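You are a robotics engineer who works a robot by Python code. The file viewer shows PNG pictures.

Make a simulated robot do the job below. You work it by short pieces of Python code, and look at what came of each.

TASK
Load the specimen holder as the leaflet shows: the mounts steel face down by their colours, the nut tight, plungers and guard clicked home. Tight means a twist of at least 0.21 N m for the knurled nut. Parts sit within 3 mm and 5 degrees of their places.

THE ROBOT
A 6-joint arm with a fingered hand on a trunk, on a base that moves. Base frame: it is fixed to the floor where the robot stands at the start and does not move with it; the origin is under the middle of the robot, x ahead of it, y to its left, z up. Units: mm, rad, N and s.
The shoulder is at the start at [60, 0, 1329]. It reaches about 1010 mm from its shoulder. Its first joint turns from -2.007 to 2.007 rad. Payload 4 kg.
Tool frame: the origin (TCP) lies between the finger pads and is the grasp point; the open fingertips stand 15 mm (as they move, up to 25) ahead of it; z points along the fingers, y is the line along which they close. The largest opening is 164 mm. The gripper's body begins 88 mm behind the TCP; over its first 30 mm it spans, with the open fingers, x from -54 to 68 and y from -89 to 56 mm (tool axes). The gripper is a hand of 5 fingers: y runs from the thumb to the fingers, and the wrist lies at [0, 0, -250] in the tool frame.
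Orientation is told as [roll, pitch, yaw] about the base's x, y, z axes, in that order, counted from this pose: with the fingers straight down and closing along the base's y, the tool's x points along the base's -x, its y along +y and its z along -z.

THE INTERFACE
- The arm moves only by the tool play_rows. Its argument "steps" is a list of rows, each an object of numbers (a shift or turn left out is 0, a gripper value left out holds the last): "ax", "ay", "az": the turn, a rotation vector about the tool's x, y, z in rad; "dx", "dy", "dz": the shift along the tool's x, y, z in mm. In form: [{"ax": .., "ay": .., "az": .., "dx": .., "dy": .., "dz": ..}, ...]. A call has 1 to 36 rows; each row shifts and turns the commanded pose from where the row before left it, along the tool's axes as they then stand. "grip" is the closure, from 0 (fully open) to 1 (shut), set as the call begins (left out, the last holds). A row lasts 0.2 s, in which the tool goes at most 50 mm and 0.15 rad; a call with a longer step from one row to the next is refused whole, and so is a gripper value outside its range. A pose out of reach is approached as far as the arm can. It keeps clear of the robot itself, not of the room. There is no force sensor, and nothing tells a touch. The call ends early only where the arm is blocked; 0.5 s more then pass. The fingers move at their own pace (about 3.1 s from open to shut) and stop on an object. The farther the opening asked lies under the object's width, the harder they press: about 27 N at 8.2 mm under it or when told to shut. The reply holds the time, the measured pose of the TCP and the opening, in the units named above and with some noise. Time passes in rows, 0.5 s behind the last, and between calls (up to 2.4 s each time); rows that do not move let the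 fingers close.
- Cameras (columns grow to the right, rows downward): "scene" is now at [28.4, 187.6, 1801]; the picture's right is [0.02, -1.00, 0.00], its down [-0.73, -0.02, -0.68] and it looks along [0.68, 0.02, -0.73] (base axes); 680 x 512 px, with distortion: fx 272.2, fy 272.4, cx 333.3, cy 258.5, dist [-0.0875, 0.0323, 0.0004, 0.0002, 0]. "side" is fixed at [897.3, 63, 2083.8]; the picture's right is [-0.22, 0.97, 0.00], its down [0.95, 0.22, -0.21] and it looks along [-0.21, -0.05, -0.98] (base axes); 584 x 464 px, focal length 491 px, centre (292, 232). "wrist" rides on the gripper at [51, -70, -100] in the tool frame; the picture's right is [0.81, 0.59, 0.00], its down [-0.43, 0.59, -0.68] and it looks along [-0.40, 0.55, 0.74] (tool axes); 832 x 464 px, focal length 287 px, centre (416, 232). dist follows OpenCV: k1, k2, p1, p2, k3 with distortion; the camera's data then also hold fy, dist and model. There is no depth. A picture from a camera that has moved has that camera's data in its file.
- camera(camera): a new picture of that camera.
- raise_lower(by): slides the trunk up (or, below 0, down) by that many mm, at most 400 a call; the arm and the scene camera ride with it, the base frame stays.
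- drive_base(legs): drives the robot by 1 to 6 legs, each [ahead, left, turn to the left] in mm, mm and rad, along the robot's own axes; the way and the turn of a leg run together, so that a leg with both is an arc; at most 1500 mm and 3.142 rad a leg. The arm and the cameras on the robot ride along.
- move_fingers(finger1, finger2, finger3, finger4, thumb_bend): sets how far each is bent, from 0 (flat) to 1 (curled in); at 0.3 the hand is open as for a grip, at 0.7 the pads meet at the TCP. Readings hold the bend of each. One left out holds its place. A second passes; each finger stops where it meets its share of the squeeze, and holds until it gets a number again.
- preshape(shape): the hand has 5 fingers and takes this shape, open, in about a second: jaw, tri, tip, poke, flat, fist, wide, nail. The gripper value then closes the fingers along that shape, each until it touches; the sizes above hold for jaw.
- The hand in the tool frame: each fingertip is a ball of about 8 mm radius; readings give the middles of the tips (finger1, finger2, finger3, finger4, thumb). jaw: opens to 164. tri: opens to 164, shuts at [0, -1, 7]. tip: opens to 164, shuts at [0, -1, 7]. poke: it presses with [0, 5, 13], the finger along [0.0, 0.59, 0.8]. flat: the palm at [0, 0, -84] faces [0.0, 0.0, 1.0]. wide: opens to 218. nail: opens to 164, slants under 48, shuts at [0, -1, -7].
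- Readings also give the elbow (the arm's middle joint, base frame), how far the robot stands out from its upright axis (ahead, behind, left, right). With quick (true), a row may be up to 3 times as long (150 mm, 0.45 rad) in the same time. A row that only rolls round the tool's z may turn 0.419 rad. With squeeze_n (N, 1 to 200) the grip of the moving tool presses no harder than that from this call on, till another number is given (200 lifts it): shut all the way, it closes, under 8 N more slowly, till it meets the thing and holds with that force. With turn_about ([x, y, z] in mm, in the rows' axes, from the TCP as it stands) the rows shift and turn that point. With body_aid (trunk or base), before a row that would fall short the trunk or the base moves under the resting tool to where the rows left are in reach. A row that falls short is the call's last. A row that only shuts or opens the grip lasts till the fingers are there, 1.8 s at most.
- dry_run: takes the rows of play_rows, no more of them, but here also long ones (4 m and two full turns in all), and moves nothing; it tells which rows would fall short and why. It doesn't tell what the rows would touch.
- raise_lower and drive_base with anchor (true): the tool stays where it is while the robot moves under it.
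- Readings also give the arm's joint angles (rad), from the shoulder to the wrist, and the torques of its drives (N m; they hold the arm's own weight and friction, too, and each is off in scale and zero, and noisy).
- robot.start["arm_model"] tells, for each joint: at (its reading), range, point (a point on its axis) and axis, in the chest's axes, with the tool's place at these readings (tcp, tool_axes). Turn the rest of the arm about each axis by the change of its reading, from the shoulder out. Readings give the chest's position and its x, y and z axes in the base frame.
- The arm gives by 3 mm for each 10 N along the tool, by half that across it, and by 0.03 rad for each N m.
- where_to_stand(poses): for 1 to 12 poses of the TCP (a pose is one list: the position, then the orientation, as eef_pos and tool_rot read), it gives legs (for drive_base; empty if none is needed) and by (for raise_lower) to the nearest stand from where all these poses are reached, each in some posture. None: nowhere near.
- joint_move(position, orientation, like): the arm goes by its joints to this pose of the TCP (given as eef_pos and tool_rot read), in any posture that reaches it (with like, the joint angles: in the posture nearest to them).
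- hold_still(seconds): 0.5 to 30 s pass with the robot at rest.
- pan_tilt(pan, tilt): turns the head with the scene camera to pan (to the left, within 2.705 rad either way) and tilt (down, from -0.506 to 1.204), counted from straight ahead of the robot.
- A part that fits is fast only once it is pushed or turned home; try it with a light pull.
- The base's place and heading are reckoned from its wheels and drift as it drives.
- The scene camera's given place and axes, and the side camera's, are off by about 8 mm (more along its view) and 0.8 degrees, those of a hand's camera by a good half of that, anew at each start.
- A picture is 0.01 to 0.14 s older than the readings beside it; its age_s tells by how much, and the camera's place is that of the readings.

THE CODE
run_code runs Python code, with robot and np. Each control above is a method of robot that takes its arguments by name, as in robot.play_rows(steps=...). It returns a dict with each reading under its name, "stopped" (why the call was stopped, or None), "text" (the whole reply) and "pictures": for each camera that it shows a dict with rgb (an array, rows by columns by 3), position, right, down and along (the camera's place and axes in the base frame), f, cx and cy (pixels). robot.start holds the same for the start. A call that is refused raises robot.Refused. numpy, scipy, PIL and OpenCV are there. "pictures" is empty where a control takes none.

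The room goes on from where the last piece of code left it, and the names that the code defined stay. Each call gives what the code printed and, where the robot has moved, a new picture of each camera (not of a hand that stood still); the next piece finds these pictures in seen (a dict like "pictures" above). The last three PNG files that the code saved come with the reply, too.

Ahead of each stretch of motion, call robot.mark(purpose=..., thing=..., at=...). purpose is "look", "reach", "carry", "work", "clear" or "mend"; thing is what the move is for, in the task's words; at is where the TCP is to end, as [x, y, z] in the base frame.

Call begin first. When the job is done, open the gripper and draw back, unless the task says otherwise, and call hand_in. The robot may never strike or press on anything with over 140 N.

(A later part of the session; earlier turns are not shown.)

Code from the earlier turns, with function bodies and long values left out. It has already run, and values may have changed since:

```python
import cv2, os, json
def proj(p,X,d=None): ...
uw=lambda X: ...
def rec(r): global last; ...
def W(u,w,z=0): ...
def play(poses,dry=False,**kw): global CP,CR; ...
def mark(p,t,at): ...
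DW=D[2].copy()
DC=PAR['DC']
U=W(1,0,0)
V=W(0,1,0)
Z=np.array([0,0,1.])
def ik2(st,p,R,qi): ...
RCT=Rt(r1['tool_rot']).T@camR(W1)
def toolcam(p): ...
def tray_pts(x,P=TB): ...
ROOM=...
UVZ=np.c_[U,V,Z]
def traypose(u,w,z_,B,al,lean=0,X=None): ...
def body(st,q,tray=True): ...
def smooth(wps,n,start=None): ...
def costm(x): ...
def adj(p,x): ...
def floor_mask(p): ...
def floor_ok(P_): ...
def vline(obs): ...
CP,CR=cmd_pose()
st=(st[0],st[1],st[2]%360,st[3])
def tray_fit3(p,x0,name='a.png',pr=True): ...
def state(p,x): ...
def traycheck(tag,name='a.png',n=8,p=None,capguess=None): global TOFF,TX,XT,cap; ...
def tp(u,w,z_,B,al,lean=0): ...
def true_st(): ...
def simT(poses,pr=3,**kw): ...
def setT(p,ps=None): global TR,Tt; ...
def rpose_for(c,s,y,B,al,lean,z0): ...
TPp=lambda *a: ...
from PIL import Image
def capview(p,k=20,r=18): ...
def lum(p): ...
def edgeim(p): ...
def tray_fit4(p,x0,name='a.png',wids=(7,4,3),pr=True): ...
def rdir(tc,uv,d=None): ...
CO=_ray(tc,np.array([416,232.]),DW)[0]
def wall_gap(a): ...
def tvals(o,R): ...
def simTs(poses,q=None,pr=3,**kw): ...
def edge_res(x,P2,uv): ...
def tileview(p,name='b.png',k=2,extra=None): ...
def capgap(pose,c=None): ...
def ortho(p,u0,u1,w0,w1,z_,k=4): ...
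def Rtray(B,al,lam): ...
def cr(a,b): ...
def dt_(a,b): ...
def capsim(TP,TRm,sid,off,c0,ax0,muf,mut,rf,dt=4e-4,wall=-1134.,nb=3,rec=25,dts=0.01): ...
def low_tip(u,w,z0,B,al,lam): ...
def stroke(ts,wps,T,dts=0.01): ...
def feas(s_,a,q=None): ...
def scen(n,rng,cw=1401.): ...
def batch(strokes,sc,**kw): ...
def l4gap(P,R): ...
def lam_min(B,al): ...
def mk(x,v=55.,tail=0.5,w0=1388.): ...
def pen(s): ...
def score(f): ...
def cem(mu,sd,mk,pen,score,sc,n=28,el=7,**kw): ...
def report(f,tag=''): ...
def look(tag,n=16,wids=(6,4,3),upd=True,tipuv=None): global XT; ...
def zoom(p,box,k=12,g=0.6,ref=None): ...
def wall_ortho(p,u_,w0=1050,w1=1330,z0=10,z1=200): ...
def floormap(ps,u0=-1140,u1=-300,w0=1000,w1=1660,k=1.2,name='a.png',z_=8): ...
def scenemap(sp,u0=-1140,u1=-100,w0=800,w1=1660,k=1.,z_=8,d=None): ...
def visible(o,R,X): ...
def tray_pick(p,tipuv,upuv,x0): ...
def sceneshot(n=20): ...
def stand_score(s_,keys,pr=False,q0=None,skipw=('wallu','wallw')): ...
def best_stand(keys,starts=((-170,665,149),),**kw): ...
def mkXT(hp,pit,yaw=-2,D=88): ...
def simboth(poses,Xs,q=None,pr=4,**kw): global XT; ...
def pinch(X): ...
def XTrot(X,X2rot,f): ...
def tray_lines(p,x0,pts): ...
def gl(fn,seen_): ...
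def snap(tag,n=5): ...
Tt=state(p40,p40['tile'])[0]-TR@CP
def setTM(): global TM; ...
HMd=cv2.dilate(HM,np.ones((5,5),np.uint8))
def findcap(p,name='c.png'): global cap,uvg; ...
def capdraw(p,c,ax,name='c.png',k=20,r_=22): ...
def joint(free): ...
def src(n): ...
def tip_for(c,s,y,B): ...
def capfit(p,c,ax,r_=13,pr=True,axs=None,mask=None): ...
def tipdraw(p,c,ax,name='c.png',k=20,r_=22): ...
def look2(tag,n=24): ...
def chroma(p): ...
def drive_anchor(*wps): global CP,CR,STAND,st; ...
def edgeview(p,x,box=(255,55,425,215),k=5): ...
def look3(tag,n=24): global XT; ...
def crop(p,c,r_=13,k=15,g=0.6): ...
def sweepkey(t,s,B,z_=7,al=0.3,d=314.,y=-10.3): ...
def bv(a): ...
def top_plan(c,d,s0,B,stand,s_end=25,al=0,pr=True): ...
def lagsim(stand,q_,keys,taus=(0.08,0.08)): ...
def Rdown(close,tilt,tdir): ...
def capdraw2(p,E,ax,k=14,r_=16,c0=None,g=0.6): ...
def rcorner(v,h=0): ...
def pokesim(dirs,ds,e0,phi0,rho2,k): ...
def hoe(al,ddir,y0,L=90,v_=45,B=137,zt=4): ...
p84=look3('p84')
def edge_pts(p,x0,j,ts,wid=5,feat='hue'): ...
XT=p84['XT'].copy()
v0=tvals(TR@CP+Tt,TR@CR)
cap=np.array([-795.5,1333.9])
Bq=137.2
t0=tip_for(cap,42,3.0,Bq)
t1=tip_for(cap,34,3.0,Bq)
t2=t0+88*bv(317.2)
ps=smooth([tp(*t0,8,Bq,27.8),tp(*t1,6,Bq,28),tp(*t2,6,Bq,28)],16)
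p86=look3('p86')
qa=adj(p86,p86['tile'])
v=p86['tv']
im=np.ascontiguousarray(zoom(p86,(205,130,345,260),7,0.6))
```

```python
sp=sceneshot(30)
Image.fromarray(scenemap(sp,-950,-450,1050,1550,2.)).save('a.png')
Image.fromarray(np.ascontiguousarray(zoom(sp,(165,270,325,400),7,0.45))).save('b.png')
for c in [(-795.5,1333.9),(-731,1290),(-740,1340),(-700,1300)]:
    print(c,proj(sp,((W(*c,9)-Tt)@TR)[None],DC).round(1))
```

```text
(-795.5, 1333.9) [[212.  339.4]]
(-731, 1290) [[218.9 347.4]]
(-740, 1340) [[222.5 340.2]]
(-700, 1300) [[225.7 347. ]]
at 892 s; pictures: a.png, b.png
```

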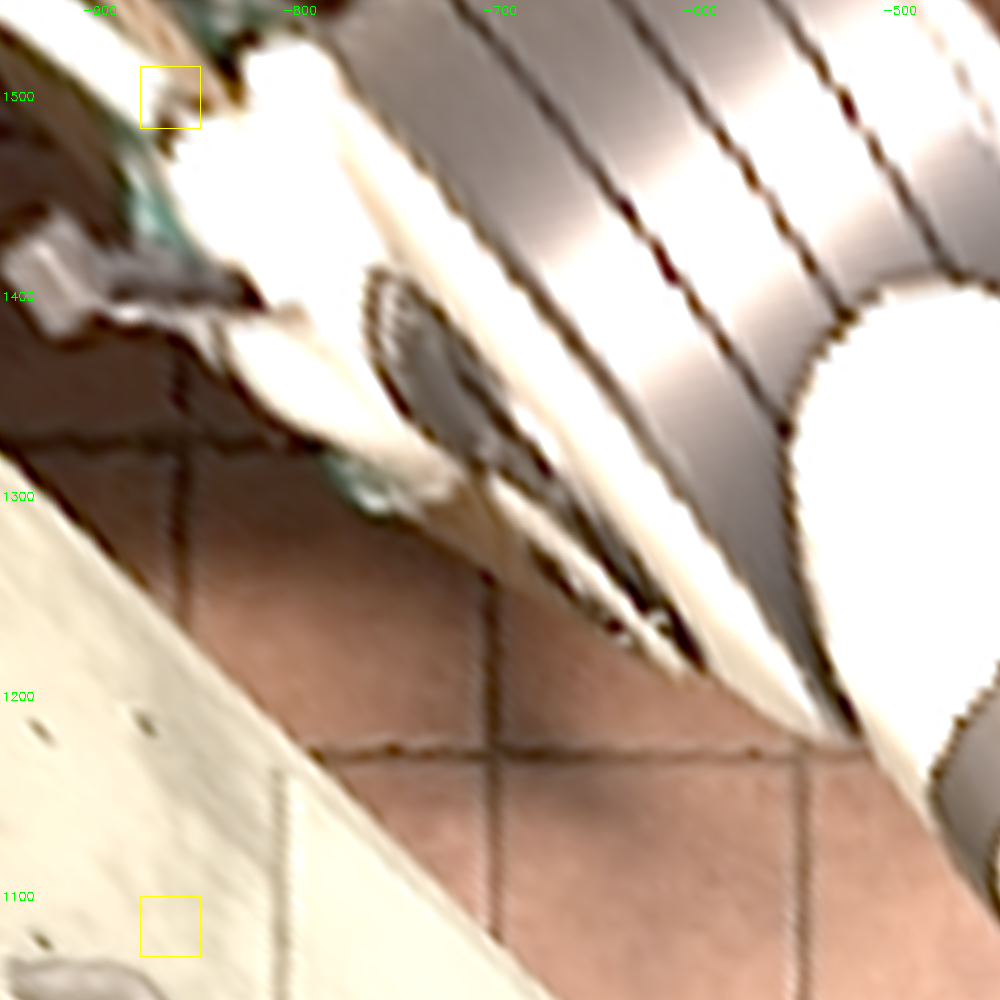

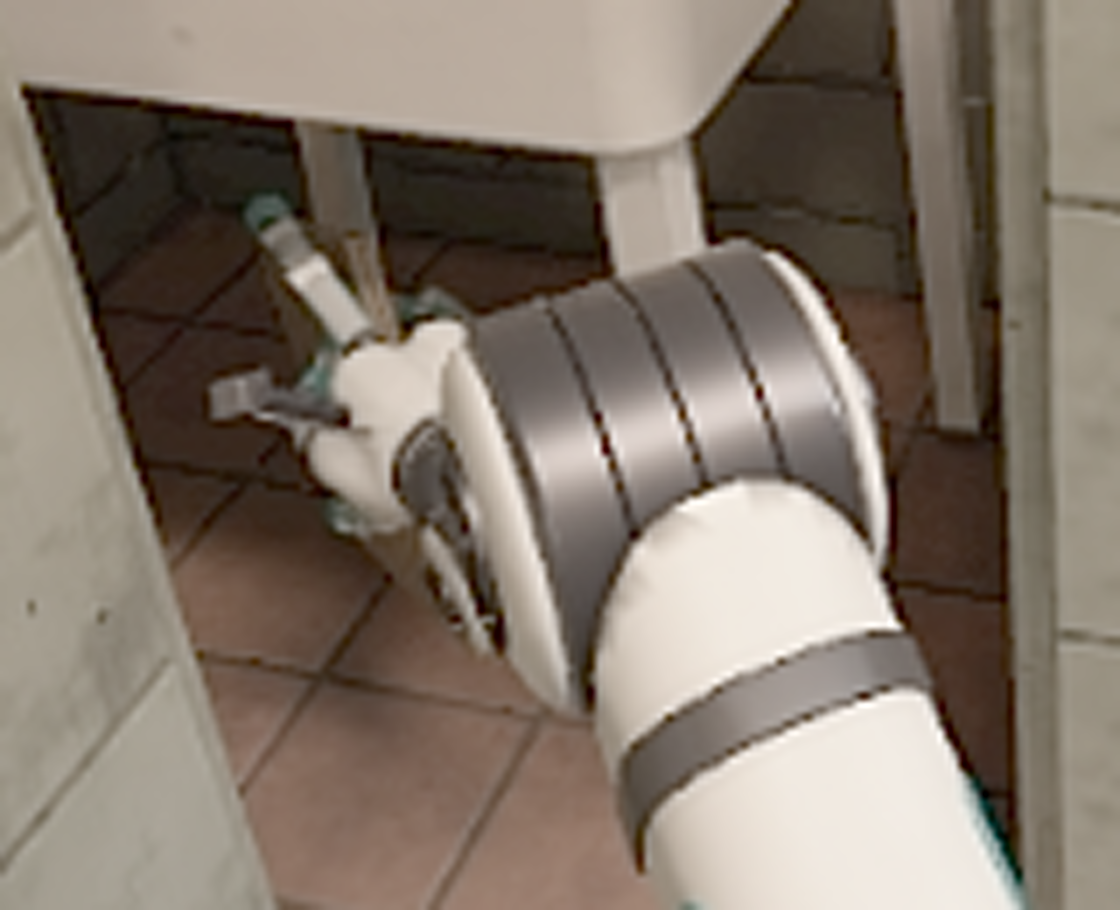

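```python
setT(p86,[p84,p86])
v0=tvals(TR@CP+Tt,TR@CR);print(v0.round(1))
def vis_y(tipv):
    p_,R_=tp(*tipv);o=TR@p_+Tt;R_=TR@R_;cam=uw(o+R_@CO);B_=np.array([uw(o+R_@b) for b in tray_pts(XT)])
    out=[]
    for b in (B_[2],B_[3],B_[3]+(B_[0]-B_[3])*0.15,B_[3]+(B_[0]-B_[3])*0.3):
        k=(cam[2]-9)/(cam[2]-b[2]) if cam[2]>b[2]+5 else 99;out.append((cam+(b-cam)*k)[:2].round(0))
    return cam.round(0),out
for tv_ in [(-762.6,1301.2,4.5,137,28.2,0),(-750,1330,45,133.5,22,0),(-740,1330,60,133,20,0),(-740,1330,60,133,20,-8),(-735,1320,80,133,12,-8)]:
    print(tv_,vis_y(tv_))
    ps=smooth([tp(v0[0]-4,v0[1]+4,26,137,26),tp(*tv_)],8);simTs(ps,pr=7)
```

```text
[-762.6 1301.2    4.5  137.1   28.2   -0.2]
(-762.6, 1301.2, 4.5, 137, 28.2, 0) (array([-574., 1039.,  373.]), [array([-1158.,  1772.]), array([-760., 1298.]), array([-733., 1280.]), array([-701., 1259.])])
0 [-763. 1302.    8.] [ 18.  57.  82. -12. -40.  99.]  wrist-l1 43 hand-l1 43 tray-pipe 50
7 [-763. 1301.    4.] [ 18.  57.  82. -11. -39.  99.]  wrist-l1 43 hand-l1 44 tray-pipe 51
worst (43.191569125388384, 'wrist', 'l1')
(-750, 1330, 45, 133.5, 22, 0) (array([-552., 1030.,  377.]), [array([-1342.,  2142.]), array([-771., 1363.]), array([-741., 1338.]), array([-705., 1309.])])
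0 [-763. 1302.    7.] [ 18.  57.  82. -12. -40.  99.]  wrist-l1 43 hand-l1 43 tray-pipe 51
7 [-750. 1330.   45.] [ 18.  56.  87.  -5. -49.  94.]  tray-pipe 25 hand-l1 45 wrist-l1 55
worst (25.085994449864398, 'tray', 'pipe')
(-740, 1330, 60, 133, 20, 0) (array([-536., 1020.,  380.]), [array([-1447.,  2323.]), array([-772., 1379.]), array([-740., 1352.]), array([-702., 1320.])])
0 [-764. 1302.    8.] [ 18.  57.  82. -12. -40.  99.]  wrist-l1 43 hand-l1 43 tray-pipe 50
7 [-740. 1330.   60.] [ 18.  54.  91.  -5. -53.  94.]  tray-pipe 18 hand-l1 42 wrist-l1 64
worst (18.810457325861154, 'tray', 'pipe')
(-740, 1330, 60, 133, 20, -8) (array([-551., 1001.,  370.]), [array([-1538.,  2357.]), array([-771., 1384.]), array([-737., 1359.]), array([-698., 1329.])])
0 [-764. 1302.    8.] [ 18.  57.  82. -12. -40.  99.]  wrist-l1 43 hand-l1 43 tray-pipe 50
7 [-740. 1330.   60.] [ 17.  54.  91.  -6. -53.  87.]  hand-rear 45 tray-pipe 48 hand-l1 57
worst (43.10183273447892, 'wrist', 'l1')
(-735, 1320, 80, 133, 12, -8) (array([-519.,  962.,  336.]), [array([-3141.,  4548.]), array([-795., 1420.]), array([-753., 1384.]), array([-707., 1344.])])
0 [-764. 1302.   12.] [ 18.  57.  82. -12. -40.  99.]  wrist-l1 43 hand-l1 43 tray-pipe 49
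7 [-735. 1320.   80.] [ 17.  57.  97.  -5. -70.  85.]  hand-rear 20 hand-l1 51 tray-pipe 53
worst (20.126563544052033, 'hand', 'rear')
at 892 s; pictures: none, as the robot has not moved
```

```python
ps=smooth([tp(v0[0]-3,v0[1]+3,27,137,26,-1),tp(-741,1328,60,133.2,20,-8)],8);simTs(ps,pr=7)
mark('look','guard cap',ps[-1][0])
r=play(ps)
p87=look3('p87');findcap(p87)
Image.fromarray(np.ascontiguousarray(zoom(p87,(150,80,400,300),4,0.6))).save('a.png')
```

```text
0 [-763. 1301.    8.] [ 18.  57.  82. -12. -40.  99.]  wrist-l1 43 hand-l1 43 tray-pipe 51
7 [-741. 1328.   60.] [ 17.  54.  91.  -6. -53.  87.]  hand-rear 43 tray-pipe 50 hand-l1 58
worst (43.37288112494497, 'wrist', 'l1')
t 894.5 cmd [-1018.35   737.64   330.92] err [-1.95 -0.64 -0.72] rot err mrad [ 3.29 -2.95  3.47] w 7.0
p87 320 cam in cmd [  50.69  -70.11 -100.36] rot [ 1.04 -4.47 -4.73]
tray in hand [-50.3  -2.8  -7. ] [ -0.75 -18.61   0.37] n [ 0 39 23  0] res 0.52 tip [-262.8    0.1  272.4] [278.3 180.5]
p87 tiles 56 shift uwz [ 0.5  3.9 -2. ] rot mrad [-1.8  1.1 -4. ] res 0.13
tip [-744.4 1320.4   55.   134.4   21.    -7. ] moment 3.83 [ 17.  53.   0.  92.  -7. -53.  87.]
blue -0.9 (np.int64(330), np.int64(77))
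at 894 s; pictures: scene, wrist, side, a.png
```

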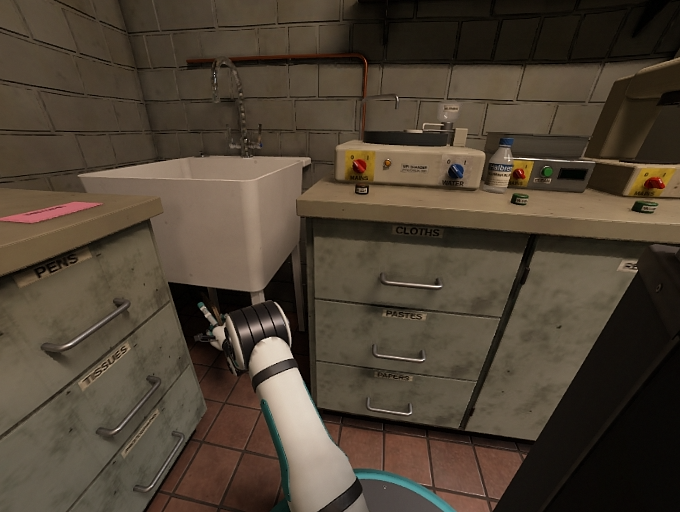

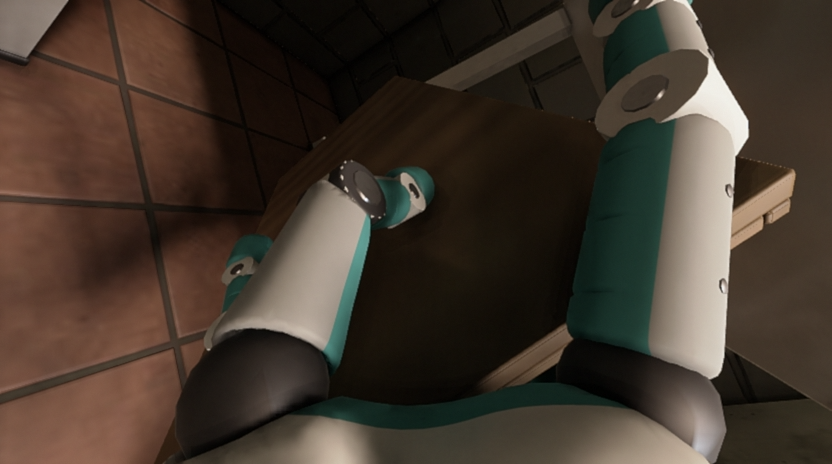

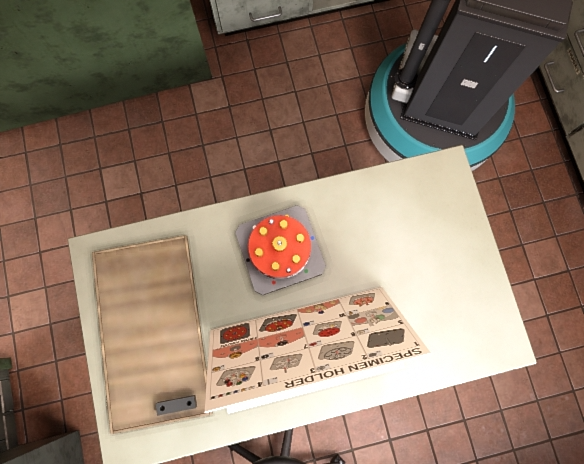

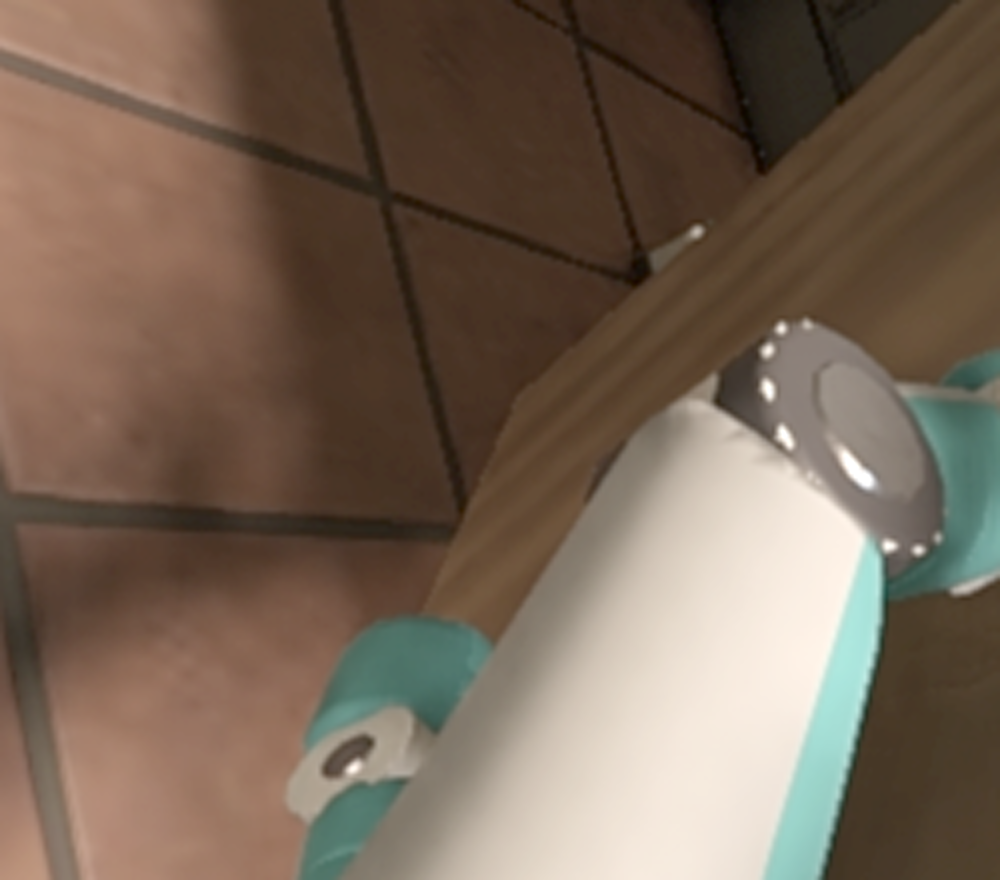

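```python
floormap([p87],-1140,-200,850,1660,1.1,'a.png')
sp=sceneshot(40)
Image.fromarray(np.ascontiguousarray(zoom(sp,(160,270,420,480),5,0.45))).save('b.png')
Image.fromarray(scenemap(sp,-1140,-100,700,1660,1.)).save('c.png')
```

```text
at 894 s; pictures: a.png, b.png, c.png
```

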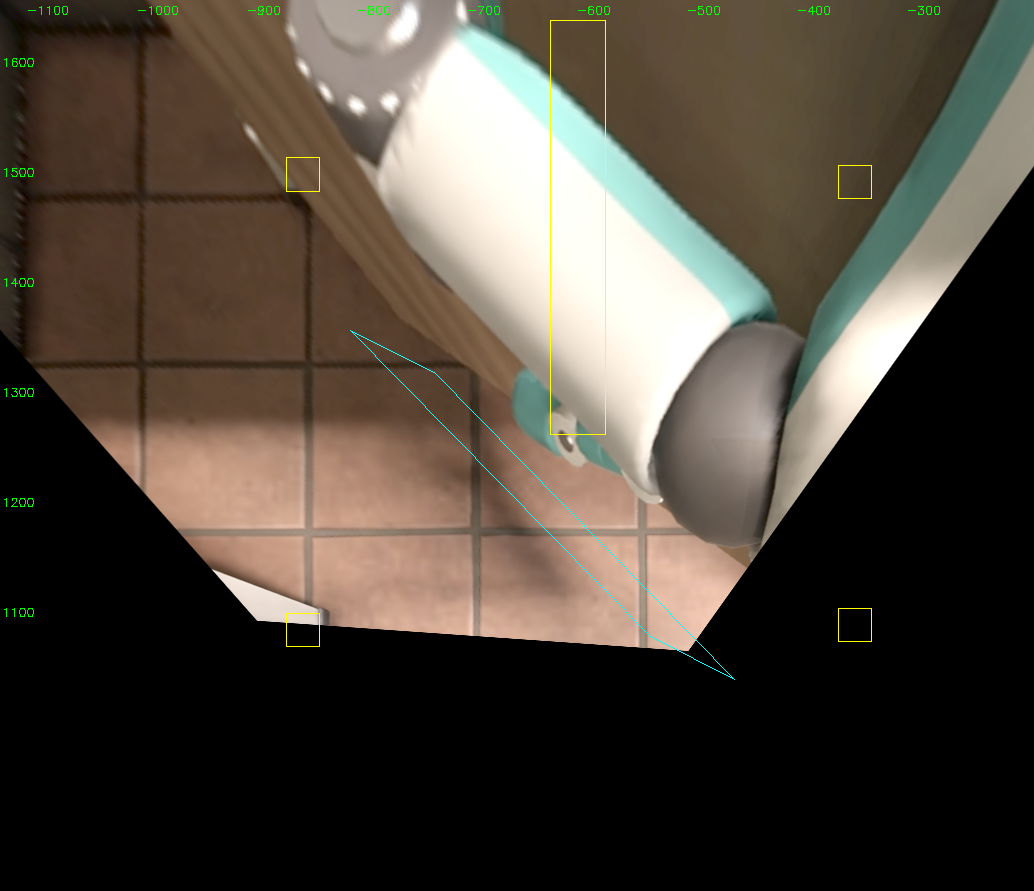

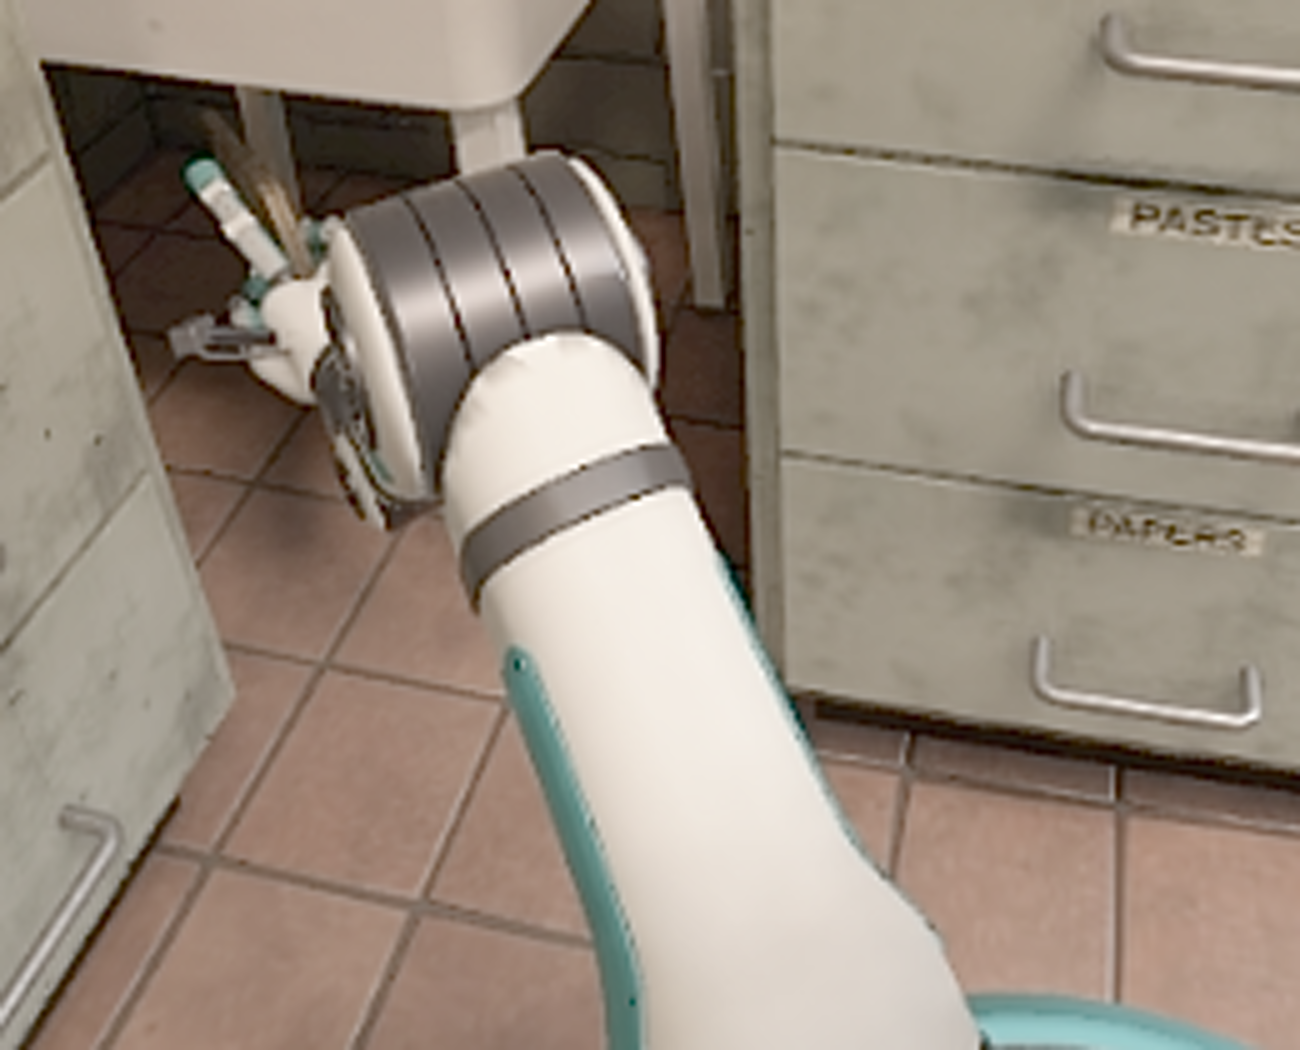

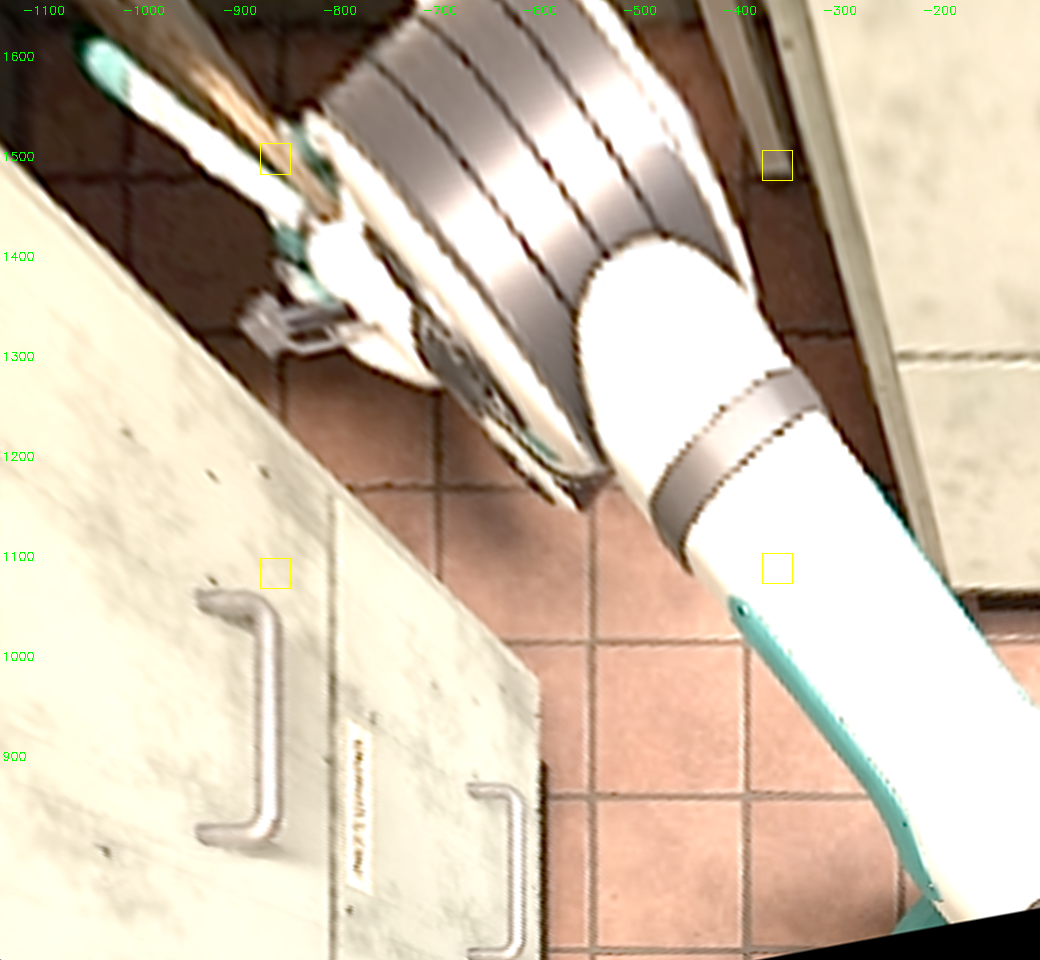

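```python
print(ROOM);print(uw(sp['position']),st,np.round(uw(np.array(last['elbow'])),0) if 'elbow' in last else last.keys())
```

```text
{'rear': (array([-1125.,  -330.,     0.]), array([-548.,  930., 1400.])), 'rearh': (array([-550.,  672.,  170.]), array([-513.,  812.,  690.])), 'left': (array([-190., 1010.,    0.]), array([2000., 1700., 1400.])), 'lefth': (array([ -5., 975., 170.]), array([2000., 1015.,  690.])), 'basin': (array([-905., 1055.,  520.]), array([-330., 1545.,  650.])), 'l1': (array([-378., 1077.,    0.]), array([-348., 1107.,  520.])), 'l2': (array([-880., 1072.,    0.]), array([-850., 1102.,  520.])), 'l3': (array([-378., 1480.,    0.]), array([-348., 1510.,  520.])), 'l4': (array([-880., 1486.,    0.]), array([-850., 1517.,  520.])), 'pipe': (array([-640., 1265.,  350.]), array([-590., 1641.,  520.])), 'wallu': (array([-1500., -2000.,     0.]), array([-1124.,  2000.,  3000.])), 'wallw': (array([-2000. ,  1637.5,     0. ]), array([2000., 2000., 3000.])), 'table': (array([ 477., -812.,    0.]), array([1032.,  195.,  907.])), 'leaflet': (array([ 760., -650.,  900.]), array([ 960., -112., 1230.])), 'assembly': (array([ 520., -425.,  900.]), array([ 730., -215., 1015.])), 'door': (array([ -440., -1400.,     0.]), array([-365., -400., 2100.])), 'basin2': (array([-930., 1025.,  650.]), array([-300., 1600.,  900.])), 'rearh2': (array([-550., -330.,  170.]), array([-513.,  100.,  690.]))}
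[-19.15 410.33 979.  ] (np.float64(44.81846811369012), np.float64(498.77400184446475), np.float64(149.320696228071), np.float64(471.8)) [-214.  757.  648.]
at 894 s; pictures: none, as the robot has not moved
```

```python
setT(p87,[p86,p87])
rng=np.random.default_rng(0);N=3000
dd=np.radians(rng.uniform(-30,75,N));rr_=60+rng.exponential(170,N)
PR=np.array([-775,1318])+np.c_[np.cos(dd),np.sin(dd)]*rr_[:,None];PR[:,1]=np.minimum(PR[:,1],1625);PR[:,0]=np.minimum(PR[:,0],-200)
PX=PR[:,:1]*U+PR[:,1:]*V+9*Z
tc_=toolcam(p87)
def seen_w(o,R,X=PX):
    Xt=(X-o)@R;uv=proj(tc_,Xt,DW);ok=((Xt-CO)@RCT[:,2]>20)&(uv[:,0]>3)&(uv[:,0]<829)&(uv[:,1]>3)&(uv[:,1]<461)
    ii=np.clip(uv,0,[831,463]).astype(int);ok&=HMd[ii[:,1],ii[:,0]]==0
    B_=tray_pts(XT)-CO;Nn=np.array([np.cross(B_[i],B_[(i+1)%4]) for i in range(4)]);s=(Xt-CO)@Nn.T;sg=np.sign(B_.mean(0)@Nn.T)
    return ok&~((s*sg)>0).all(1)
def seen_s(st_,q,cam,X=PX):
    ok=np.ones(len(X),bool);D=X-cam;L=np.linalg.norm(D,axis=1);D=D/L[:,None]
    for n,(P_,rr) in body(st_,q,True).items():
        E=P_-cam;t=E@D.T;d2=(E*E).sum(1)[:,None]-t*t;ok&=(d2>(np.broadcast_to(rr,len(P_))[:,None]+(15 if n=='tray' else 0))**2).all(0)
    c=uw(cam);Dq=(X@UVZ-c)
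    for k in ('rear','left','basin','l1','l3','basin2'):
        lo,hi=ROOM[k];t0=(lo-c)/Dq;t1=(hi-c)/Dq;ok&=~(np.minimum(t0,t1).max(1)<np.minimum(np.maximum(t0,t1).min(1),1))
    return ok
qn=np.array(last['joint angles']);scam=TR@np.array(sp['position'])+Tt;ts_=true_st()
sw=seen_w(*state(p87,p87['tile']));ss=seen_s(ts_,qn,scam);print(sw.mean(),ss.mean());hid=~(sw|ss)
res=[]
for B_ in (112,116,120,124,128):
  for al in (2,10,18):
    for back in (0,80,160,240):
      for lat in (-20,0,20,40):
        g=np.array([-455,1030])+lat*bv(B_-90);t_=g+(430-back)*bv(B_);a=(*t_,50,B_,al,-8)
        sc=stand_score(ts_,[a])
        if sc[0]>=20:
            q,e=ik2(ts_,*traypose(*a),qn);w_=seen_w(*traypose(*a));s_=seen_s(ts_,q,scam);res.append((round(((w_|s_)&hid).sum()/hid.sum(),2),round((w_&hid).sum()/hid.sum(),2),sc,np.round(a).tolist()))
for a in sorted(res,reverse=True)[:15]: print(a)
```

```text
0.051 0.017333333333333333
(np.float64(0.79), np.float64(0.71), (20, 'j6', ''), [-538.0, 1288.0, 50.0, 112.0, 18.0, -8.0])
(np.float64(0.78), np.float64(0.69), (26, 'hand', 'l1'), [-598.0, 1436.0, 50.0, 112.0, 10.0, -8.0])
(np.float64(0.76), np.float64(0.66), (24, 'j6', ''), [-556.0, 1280.0, 50.0, 112.0, 18.0, -8.0])
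(np.float64(0.75), np.float64(0.7), (34, 'hand', 'l1'), [-568.0, 1362.0, 50.0, 112.0, 18.0, -8.0])
(np.float64(0.75), np.float64(0.64), (34, 'j6', ''), [-616.0, 1429.0, 50.0, 112.0, 10.0, -8.0])
(np.float64(0.74), np.float64(0.7), (24, 'tray', 'pipe'), [-598.0, 1436.0, 50.0, 112.0, 18.0, -8.0])
(np.float64(0.73), np.float64(0.59), (36, 'hand', 'rear'), [-635.0, 1421.0, 50.0, 112.0, 10.0, -8.0])
(np.float64(0.71), np.float64(0.63), (27, 'hand', 'l1'), [-626.0, 1425.0, 50.0, 116.0, 10.0, -8.0])
(np.float64(0.69), np.float64(0.65), (20, 'j6', ''), [-555.0, 1281.0, 50.0, 116.0, 18.0, -8.0])
(np.float64(0.69), np.float64(0.57), (35, 'j6', ''), [-643.0, 1416.0, 50.0, 116.0, 10.0, -8.0])
(np.float64(0.68), np.float64(0.59), (23, 'j6', ''), [-573.0, 1273.0, 50.0, 116.0, 18.0, -8.0])
(np.float64(0.66), np.float64(0.64), (33, 'hand', 'l1'), [-590.0, 1353.0, 50.0, 116.0, 18.0, -8.0])
(np.float64(0.66), np.float64(0.5), (34, 'hand', 'rear'), [-661.0, 1408.0, 50.0, 116.0, 10.0, -8.0])
(np.float64(0.65), np.float64(0.55), (29, 'hand', 'l1'), [-653.0, 1412.0, 50.0, 120.0, 10.0, -8.0])
(np.float64(0.63), np.float64(0.53), (22, 'hand', 'rear'), [-591.0, 1264.0, 50.0, 116.0, 18.0, -8.0])
at 894 s; pictures: none, as the robot has not moved
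```

```python
ps=smooth([tp(-690,1365,52,126,15,-8),tp(-640,1385,50,120,13,-8),tp(-585,1392,48,113,14,-8)],12);simTs(ps,pr=1);print(last['joint torques'])
```

```text
0 [-743. 1322.   55.] [ 17.  54.  92.  -6. -54.  87.]  hand-rear 43 tray-pipe 50 hand-l1 58
1 [-738. 1328.   54.] [ 17.  55.  92.  -5. -55.  86.]  hand-rear 42 tray-pipe 46 hand-l1 58
2 [-730. 1336.   54.] [ 17.  56.  92.  -3. -58.  84.]  tray-pipe 41 hand-rear 41 hand-l1 57
3 [-718. 1347.   53.] [ 17.  57.  93.  -1. -61.  83.]  tray-pipe 35 hand-rear 40 hand-l1 53
4 [-702. 1358.   53.] [ 16.  58.  93.   2. -64.  81.]  tray-pipe 31 hand-rear 39 hand-l1 47
5 [-683. 1369.   51.] [ 16.  59.  94.   5. -67.  80.]  tray-pipe 32 hand-rear 40 hand-l1 40
6 [-661. 1378.   50.] [ 16.  60.  95.   8. -70.  78.]  hand-l1 33 tray-pipe 35 hand-rear 41
7 [-638. 1385.   50.] [ 15.  60.  96.  11. -72.  77.]  hand-l1 28 tray-pipe 36 hand-rear 43
8 [-618. 1390.   50.] [ 15.  60.  97.  14. -72.  76.]  hand-l1 26 tray-pipe 37 hand-rear 44
9 [-600. 1391.   49.] [ 14.  59.  97.  17. -72.  75.]  hand-l1 26 tray-pipe 41 hand-rear 44
10 [-589. 1392.   48.] [ 14.  59.  98.  19. -72.  74.]  hand-l1 26 hand-rear 44 tray-pipe 44
11 [-585. 1392.   48.] [ 13.  59.  98.  20. -72.  74.]  hand-l1 26 hand-rear 44 tray-pipe 46
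worst (26.260051543771553, 'hand', 'l1')
[0.42, -31.97, 0.88, -14.24, 0.24, -3.82, -0.03]
at 894 s; pictures: none, as the robot has not moved
```

```python
ps=smooth([tp(-695,1360,52,126,15,-8),tp(-648,1378,50,120,13,-8),tp(-592,1384,48,113,14.5,-8)],12);simTs(ps,pr=11)
mark('look','guard cap',ps[-1][0])
r=play(ps)
p88=look3('p88');findcap(p88)
floormap([p88],-1140,-200,1000,1660,1.1,'a.png')
sp=sceneshot(40)
Image.fromarray(np.ascontiguousarray(zoom(sp,(160,270,360,440),6,0.45))).save('b.png')
```

```text
0 [-743. 1322.   55.] [ 17.  54.  92.  -6. -54.  87.]  hand-rear 43 tray-pipe 50 hand-l1 58
11 [-592. 1384.   48.] [ 12.  58.  98.  21. -71.  73.]  hand-rear 35 hand-l1 36 tray-pipe 41
worst (32.78196373699853, 'hand', 'rear')
t 897.3 cmd [-944.45  761.61  292.45] err [ 0.25 -1.81 -1.55] rot err mrad [-2.97 -4.72 -0.3 ] w 6.8
p88 321 cam in cmd [  51.44  -70.74 -100.86] rot [-0.33 -9.26 -0.96]
tray in hand [-49.9  -2.9  -6.9] [ -0.39 -18.91   1.32] n [ 0 40 28  0] res 0.39 tip [-263.8   -4.7  271.4] [274.9 179. ]
p88 tiles 43 shift uwz [ 0.6  2.1 -0.7] rot mrad [-1.   1.  -4.5] res 0.26
tip [-595.8 1377.3   45.4  113.5   15.3   -6.8] moment 3.91 [ 12.  57.   0.  99.  22. -71.  73.]
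blue -2.3 (np.int64(206), np.int64(35))
at 897 s; pictures: scene, wrist, side, a.png, b.png
```

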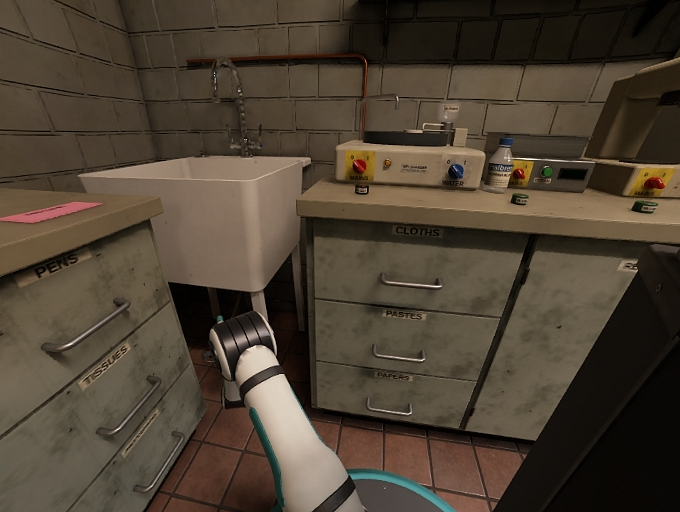

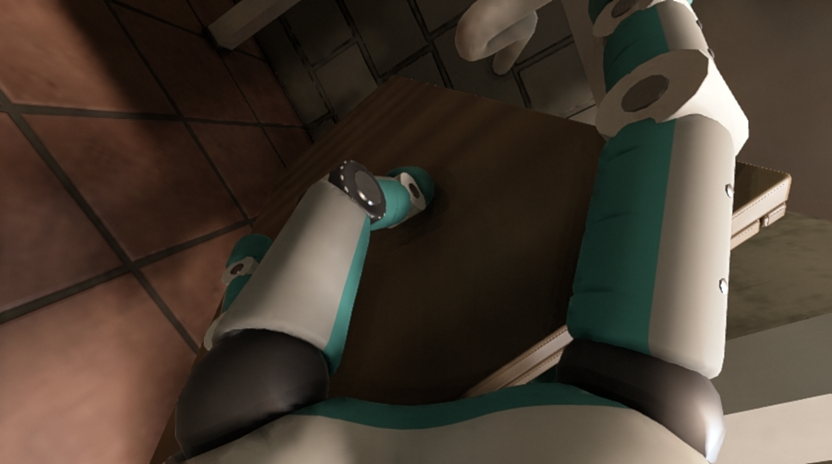

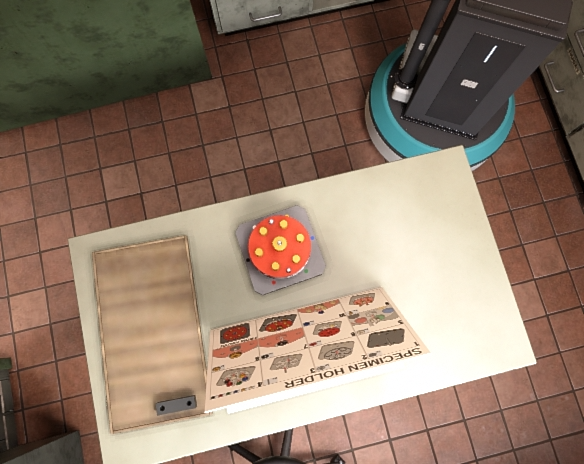

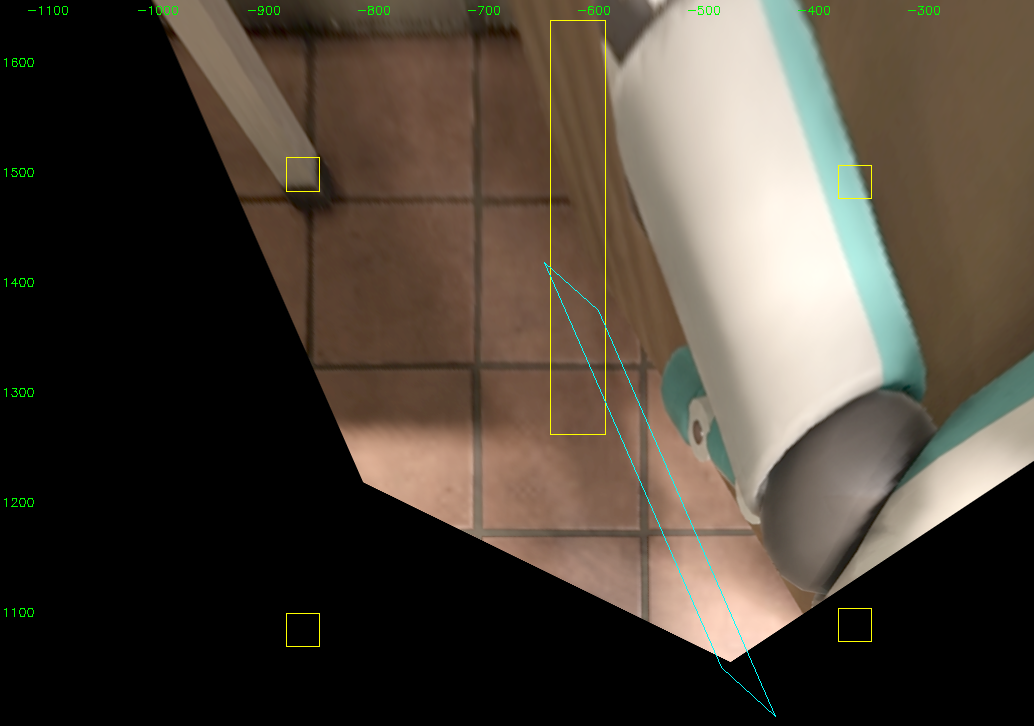

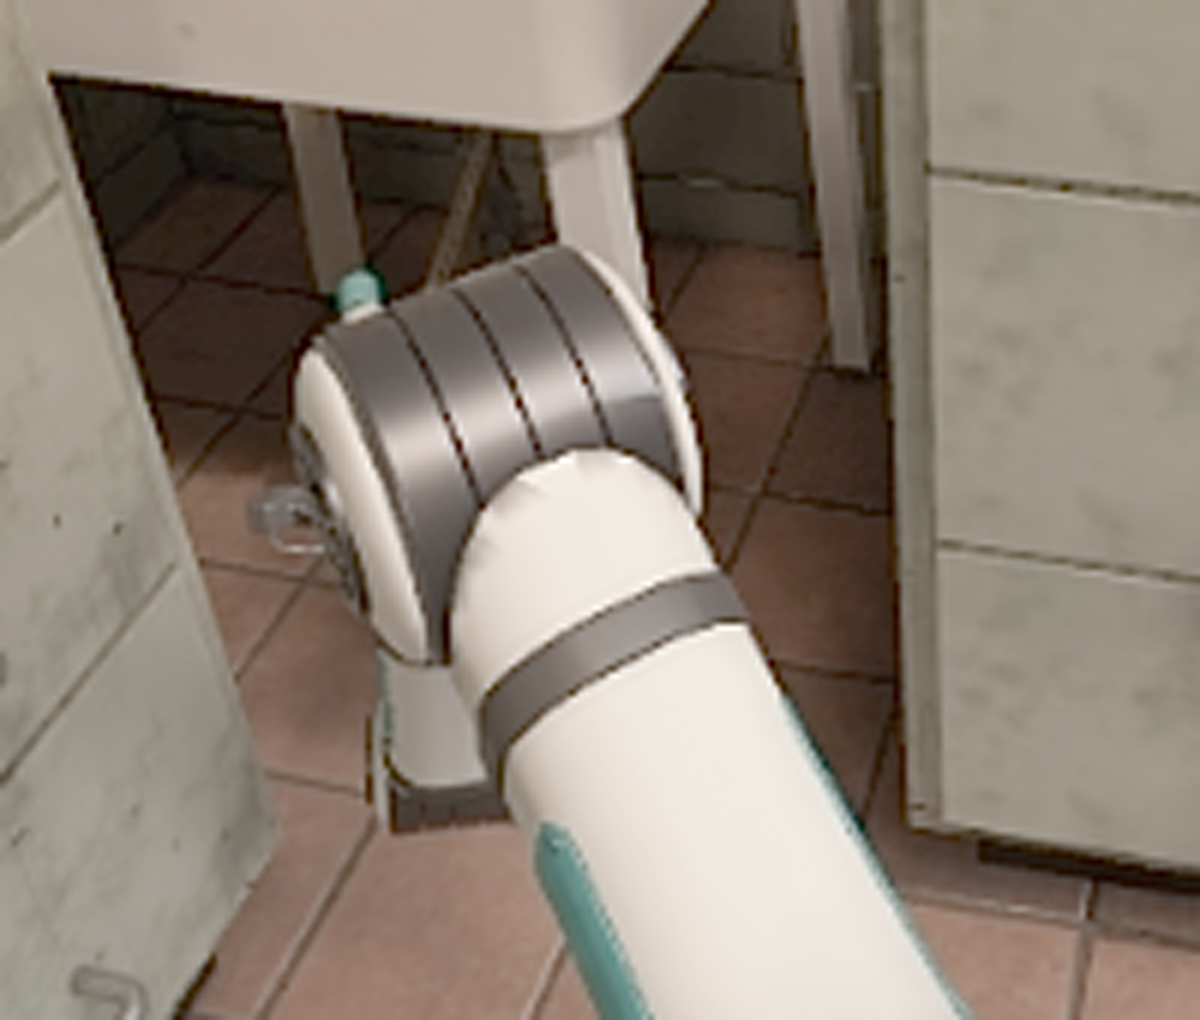

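```python
setT(p88,[p87,p88]);ts_=true_st();qn=np.array(last['joint angles'])
sp88=sceneshot(60)
uu,ww=np.meshgrid(np.arange(-1120,-100,8.),np.arange(1630,700,-8.));GX=(uu[...,None]*U+ww[...,None]*V+9*Z).reshape(-1,3)
def unseen_map(pw,scs,name='a.png'):
    global XT
    X0=XT;m=np.zeros((len(GX),3))
    for p in pw:
        XT=p['XT'];m[:,1]=np.maximum(m[:,1],seen_w(*state(p,p['tile']),GX))
    XT=X0
    for s_,q,cam in scs: m[:,2]=np.maximum(m[:,2],seen_s(s_,q,cam,GX))
    Q=GX@UVZ
    for k in('rear','left','l1','l2','l3','l4'):
        lo,hi=ROOM[k];m[((Q>=lo)&(Q<=hi)).all(1)]=0.5
    a=cv2.resize((m.reshape(*uu.shape,3)*200).astype(np.uint8),None,fx=8,fy=8,interpolation=cv2.INTER_NEAREST)
    for u_ in range(-1100,-100,100): cv2.putText(a,str(u_),(u_+1120-18,14),0,0.4,(255,255,255))
    for w_ in range(800,1630,100): cv2.putText(a,str(w_),(2,1630-w_),0,0.4,(255,255,255))
    cv2.circle(a,(-795+1120,1630-1334),6,(255,0,0),-1)
    Image.fromarray(a).save(name)
SCS=[(ts_,np.array(p_['read']['joint angles']),scam) for p_ in (p86,p87,p88)]
unseen_map([p86,p87,p88],SCS)
f=sp88['rgb'].astype(np.float32);g=cv2.GaussianBlur((f[:,:,2]-f[:,:,0])/(f[:,:,2]+f[:,:,0]+6),(0,0),0.7)
Image.fromarray(cv2.resize(np.clip((g[270:480,160:420]+0.35)*500,0,255).astype(np.uint8),None,fx=5,fy=5,interpolation=cv2.INTER_CUBIC)).save('b.png')
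Image.fromarray(scenemap(sp88,-1140,-100,700,1660,1.)).save('c.png')
```

```text
at 897 s; pictures: a.png, b.png, c.png
```

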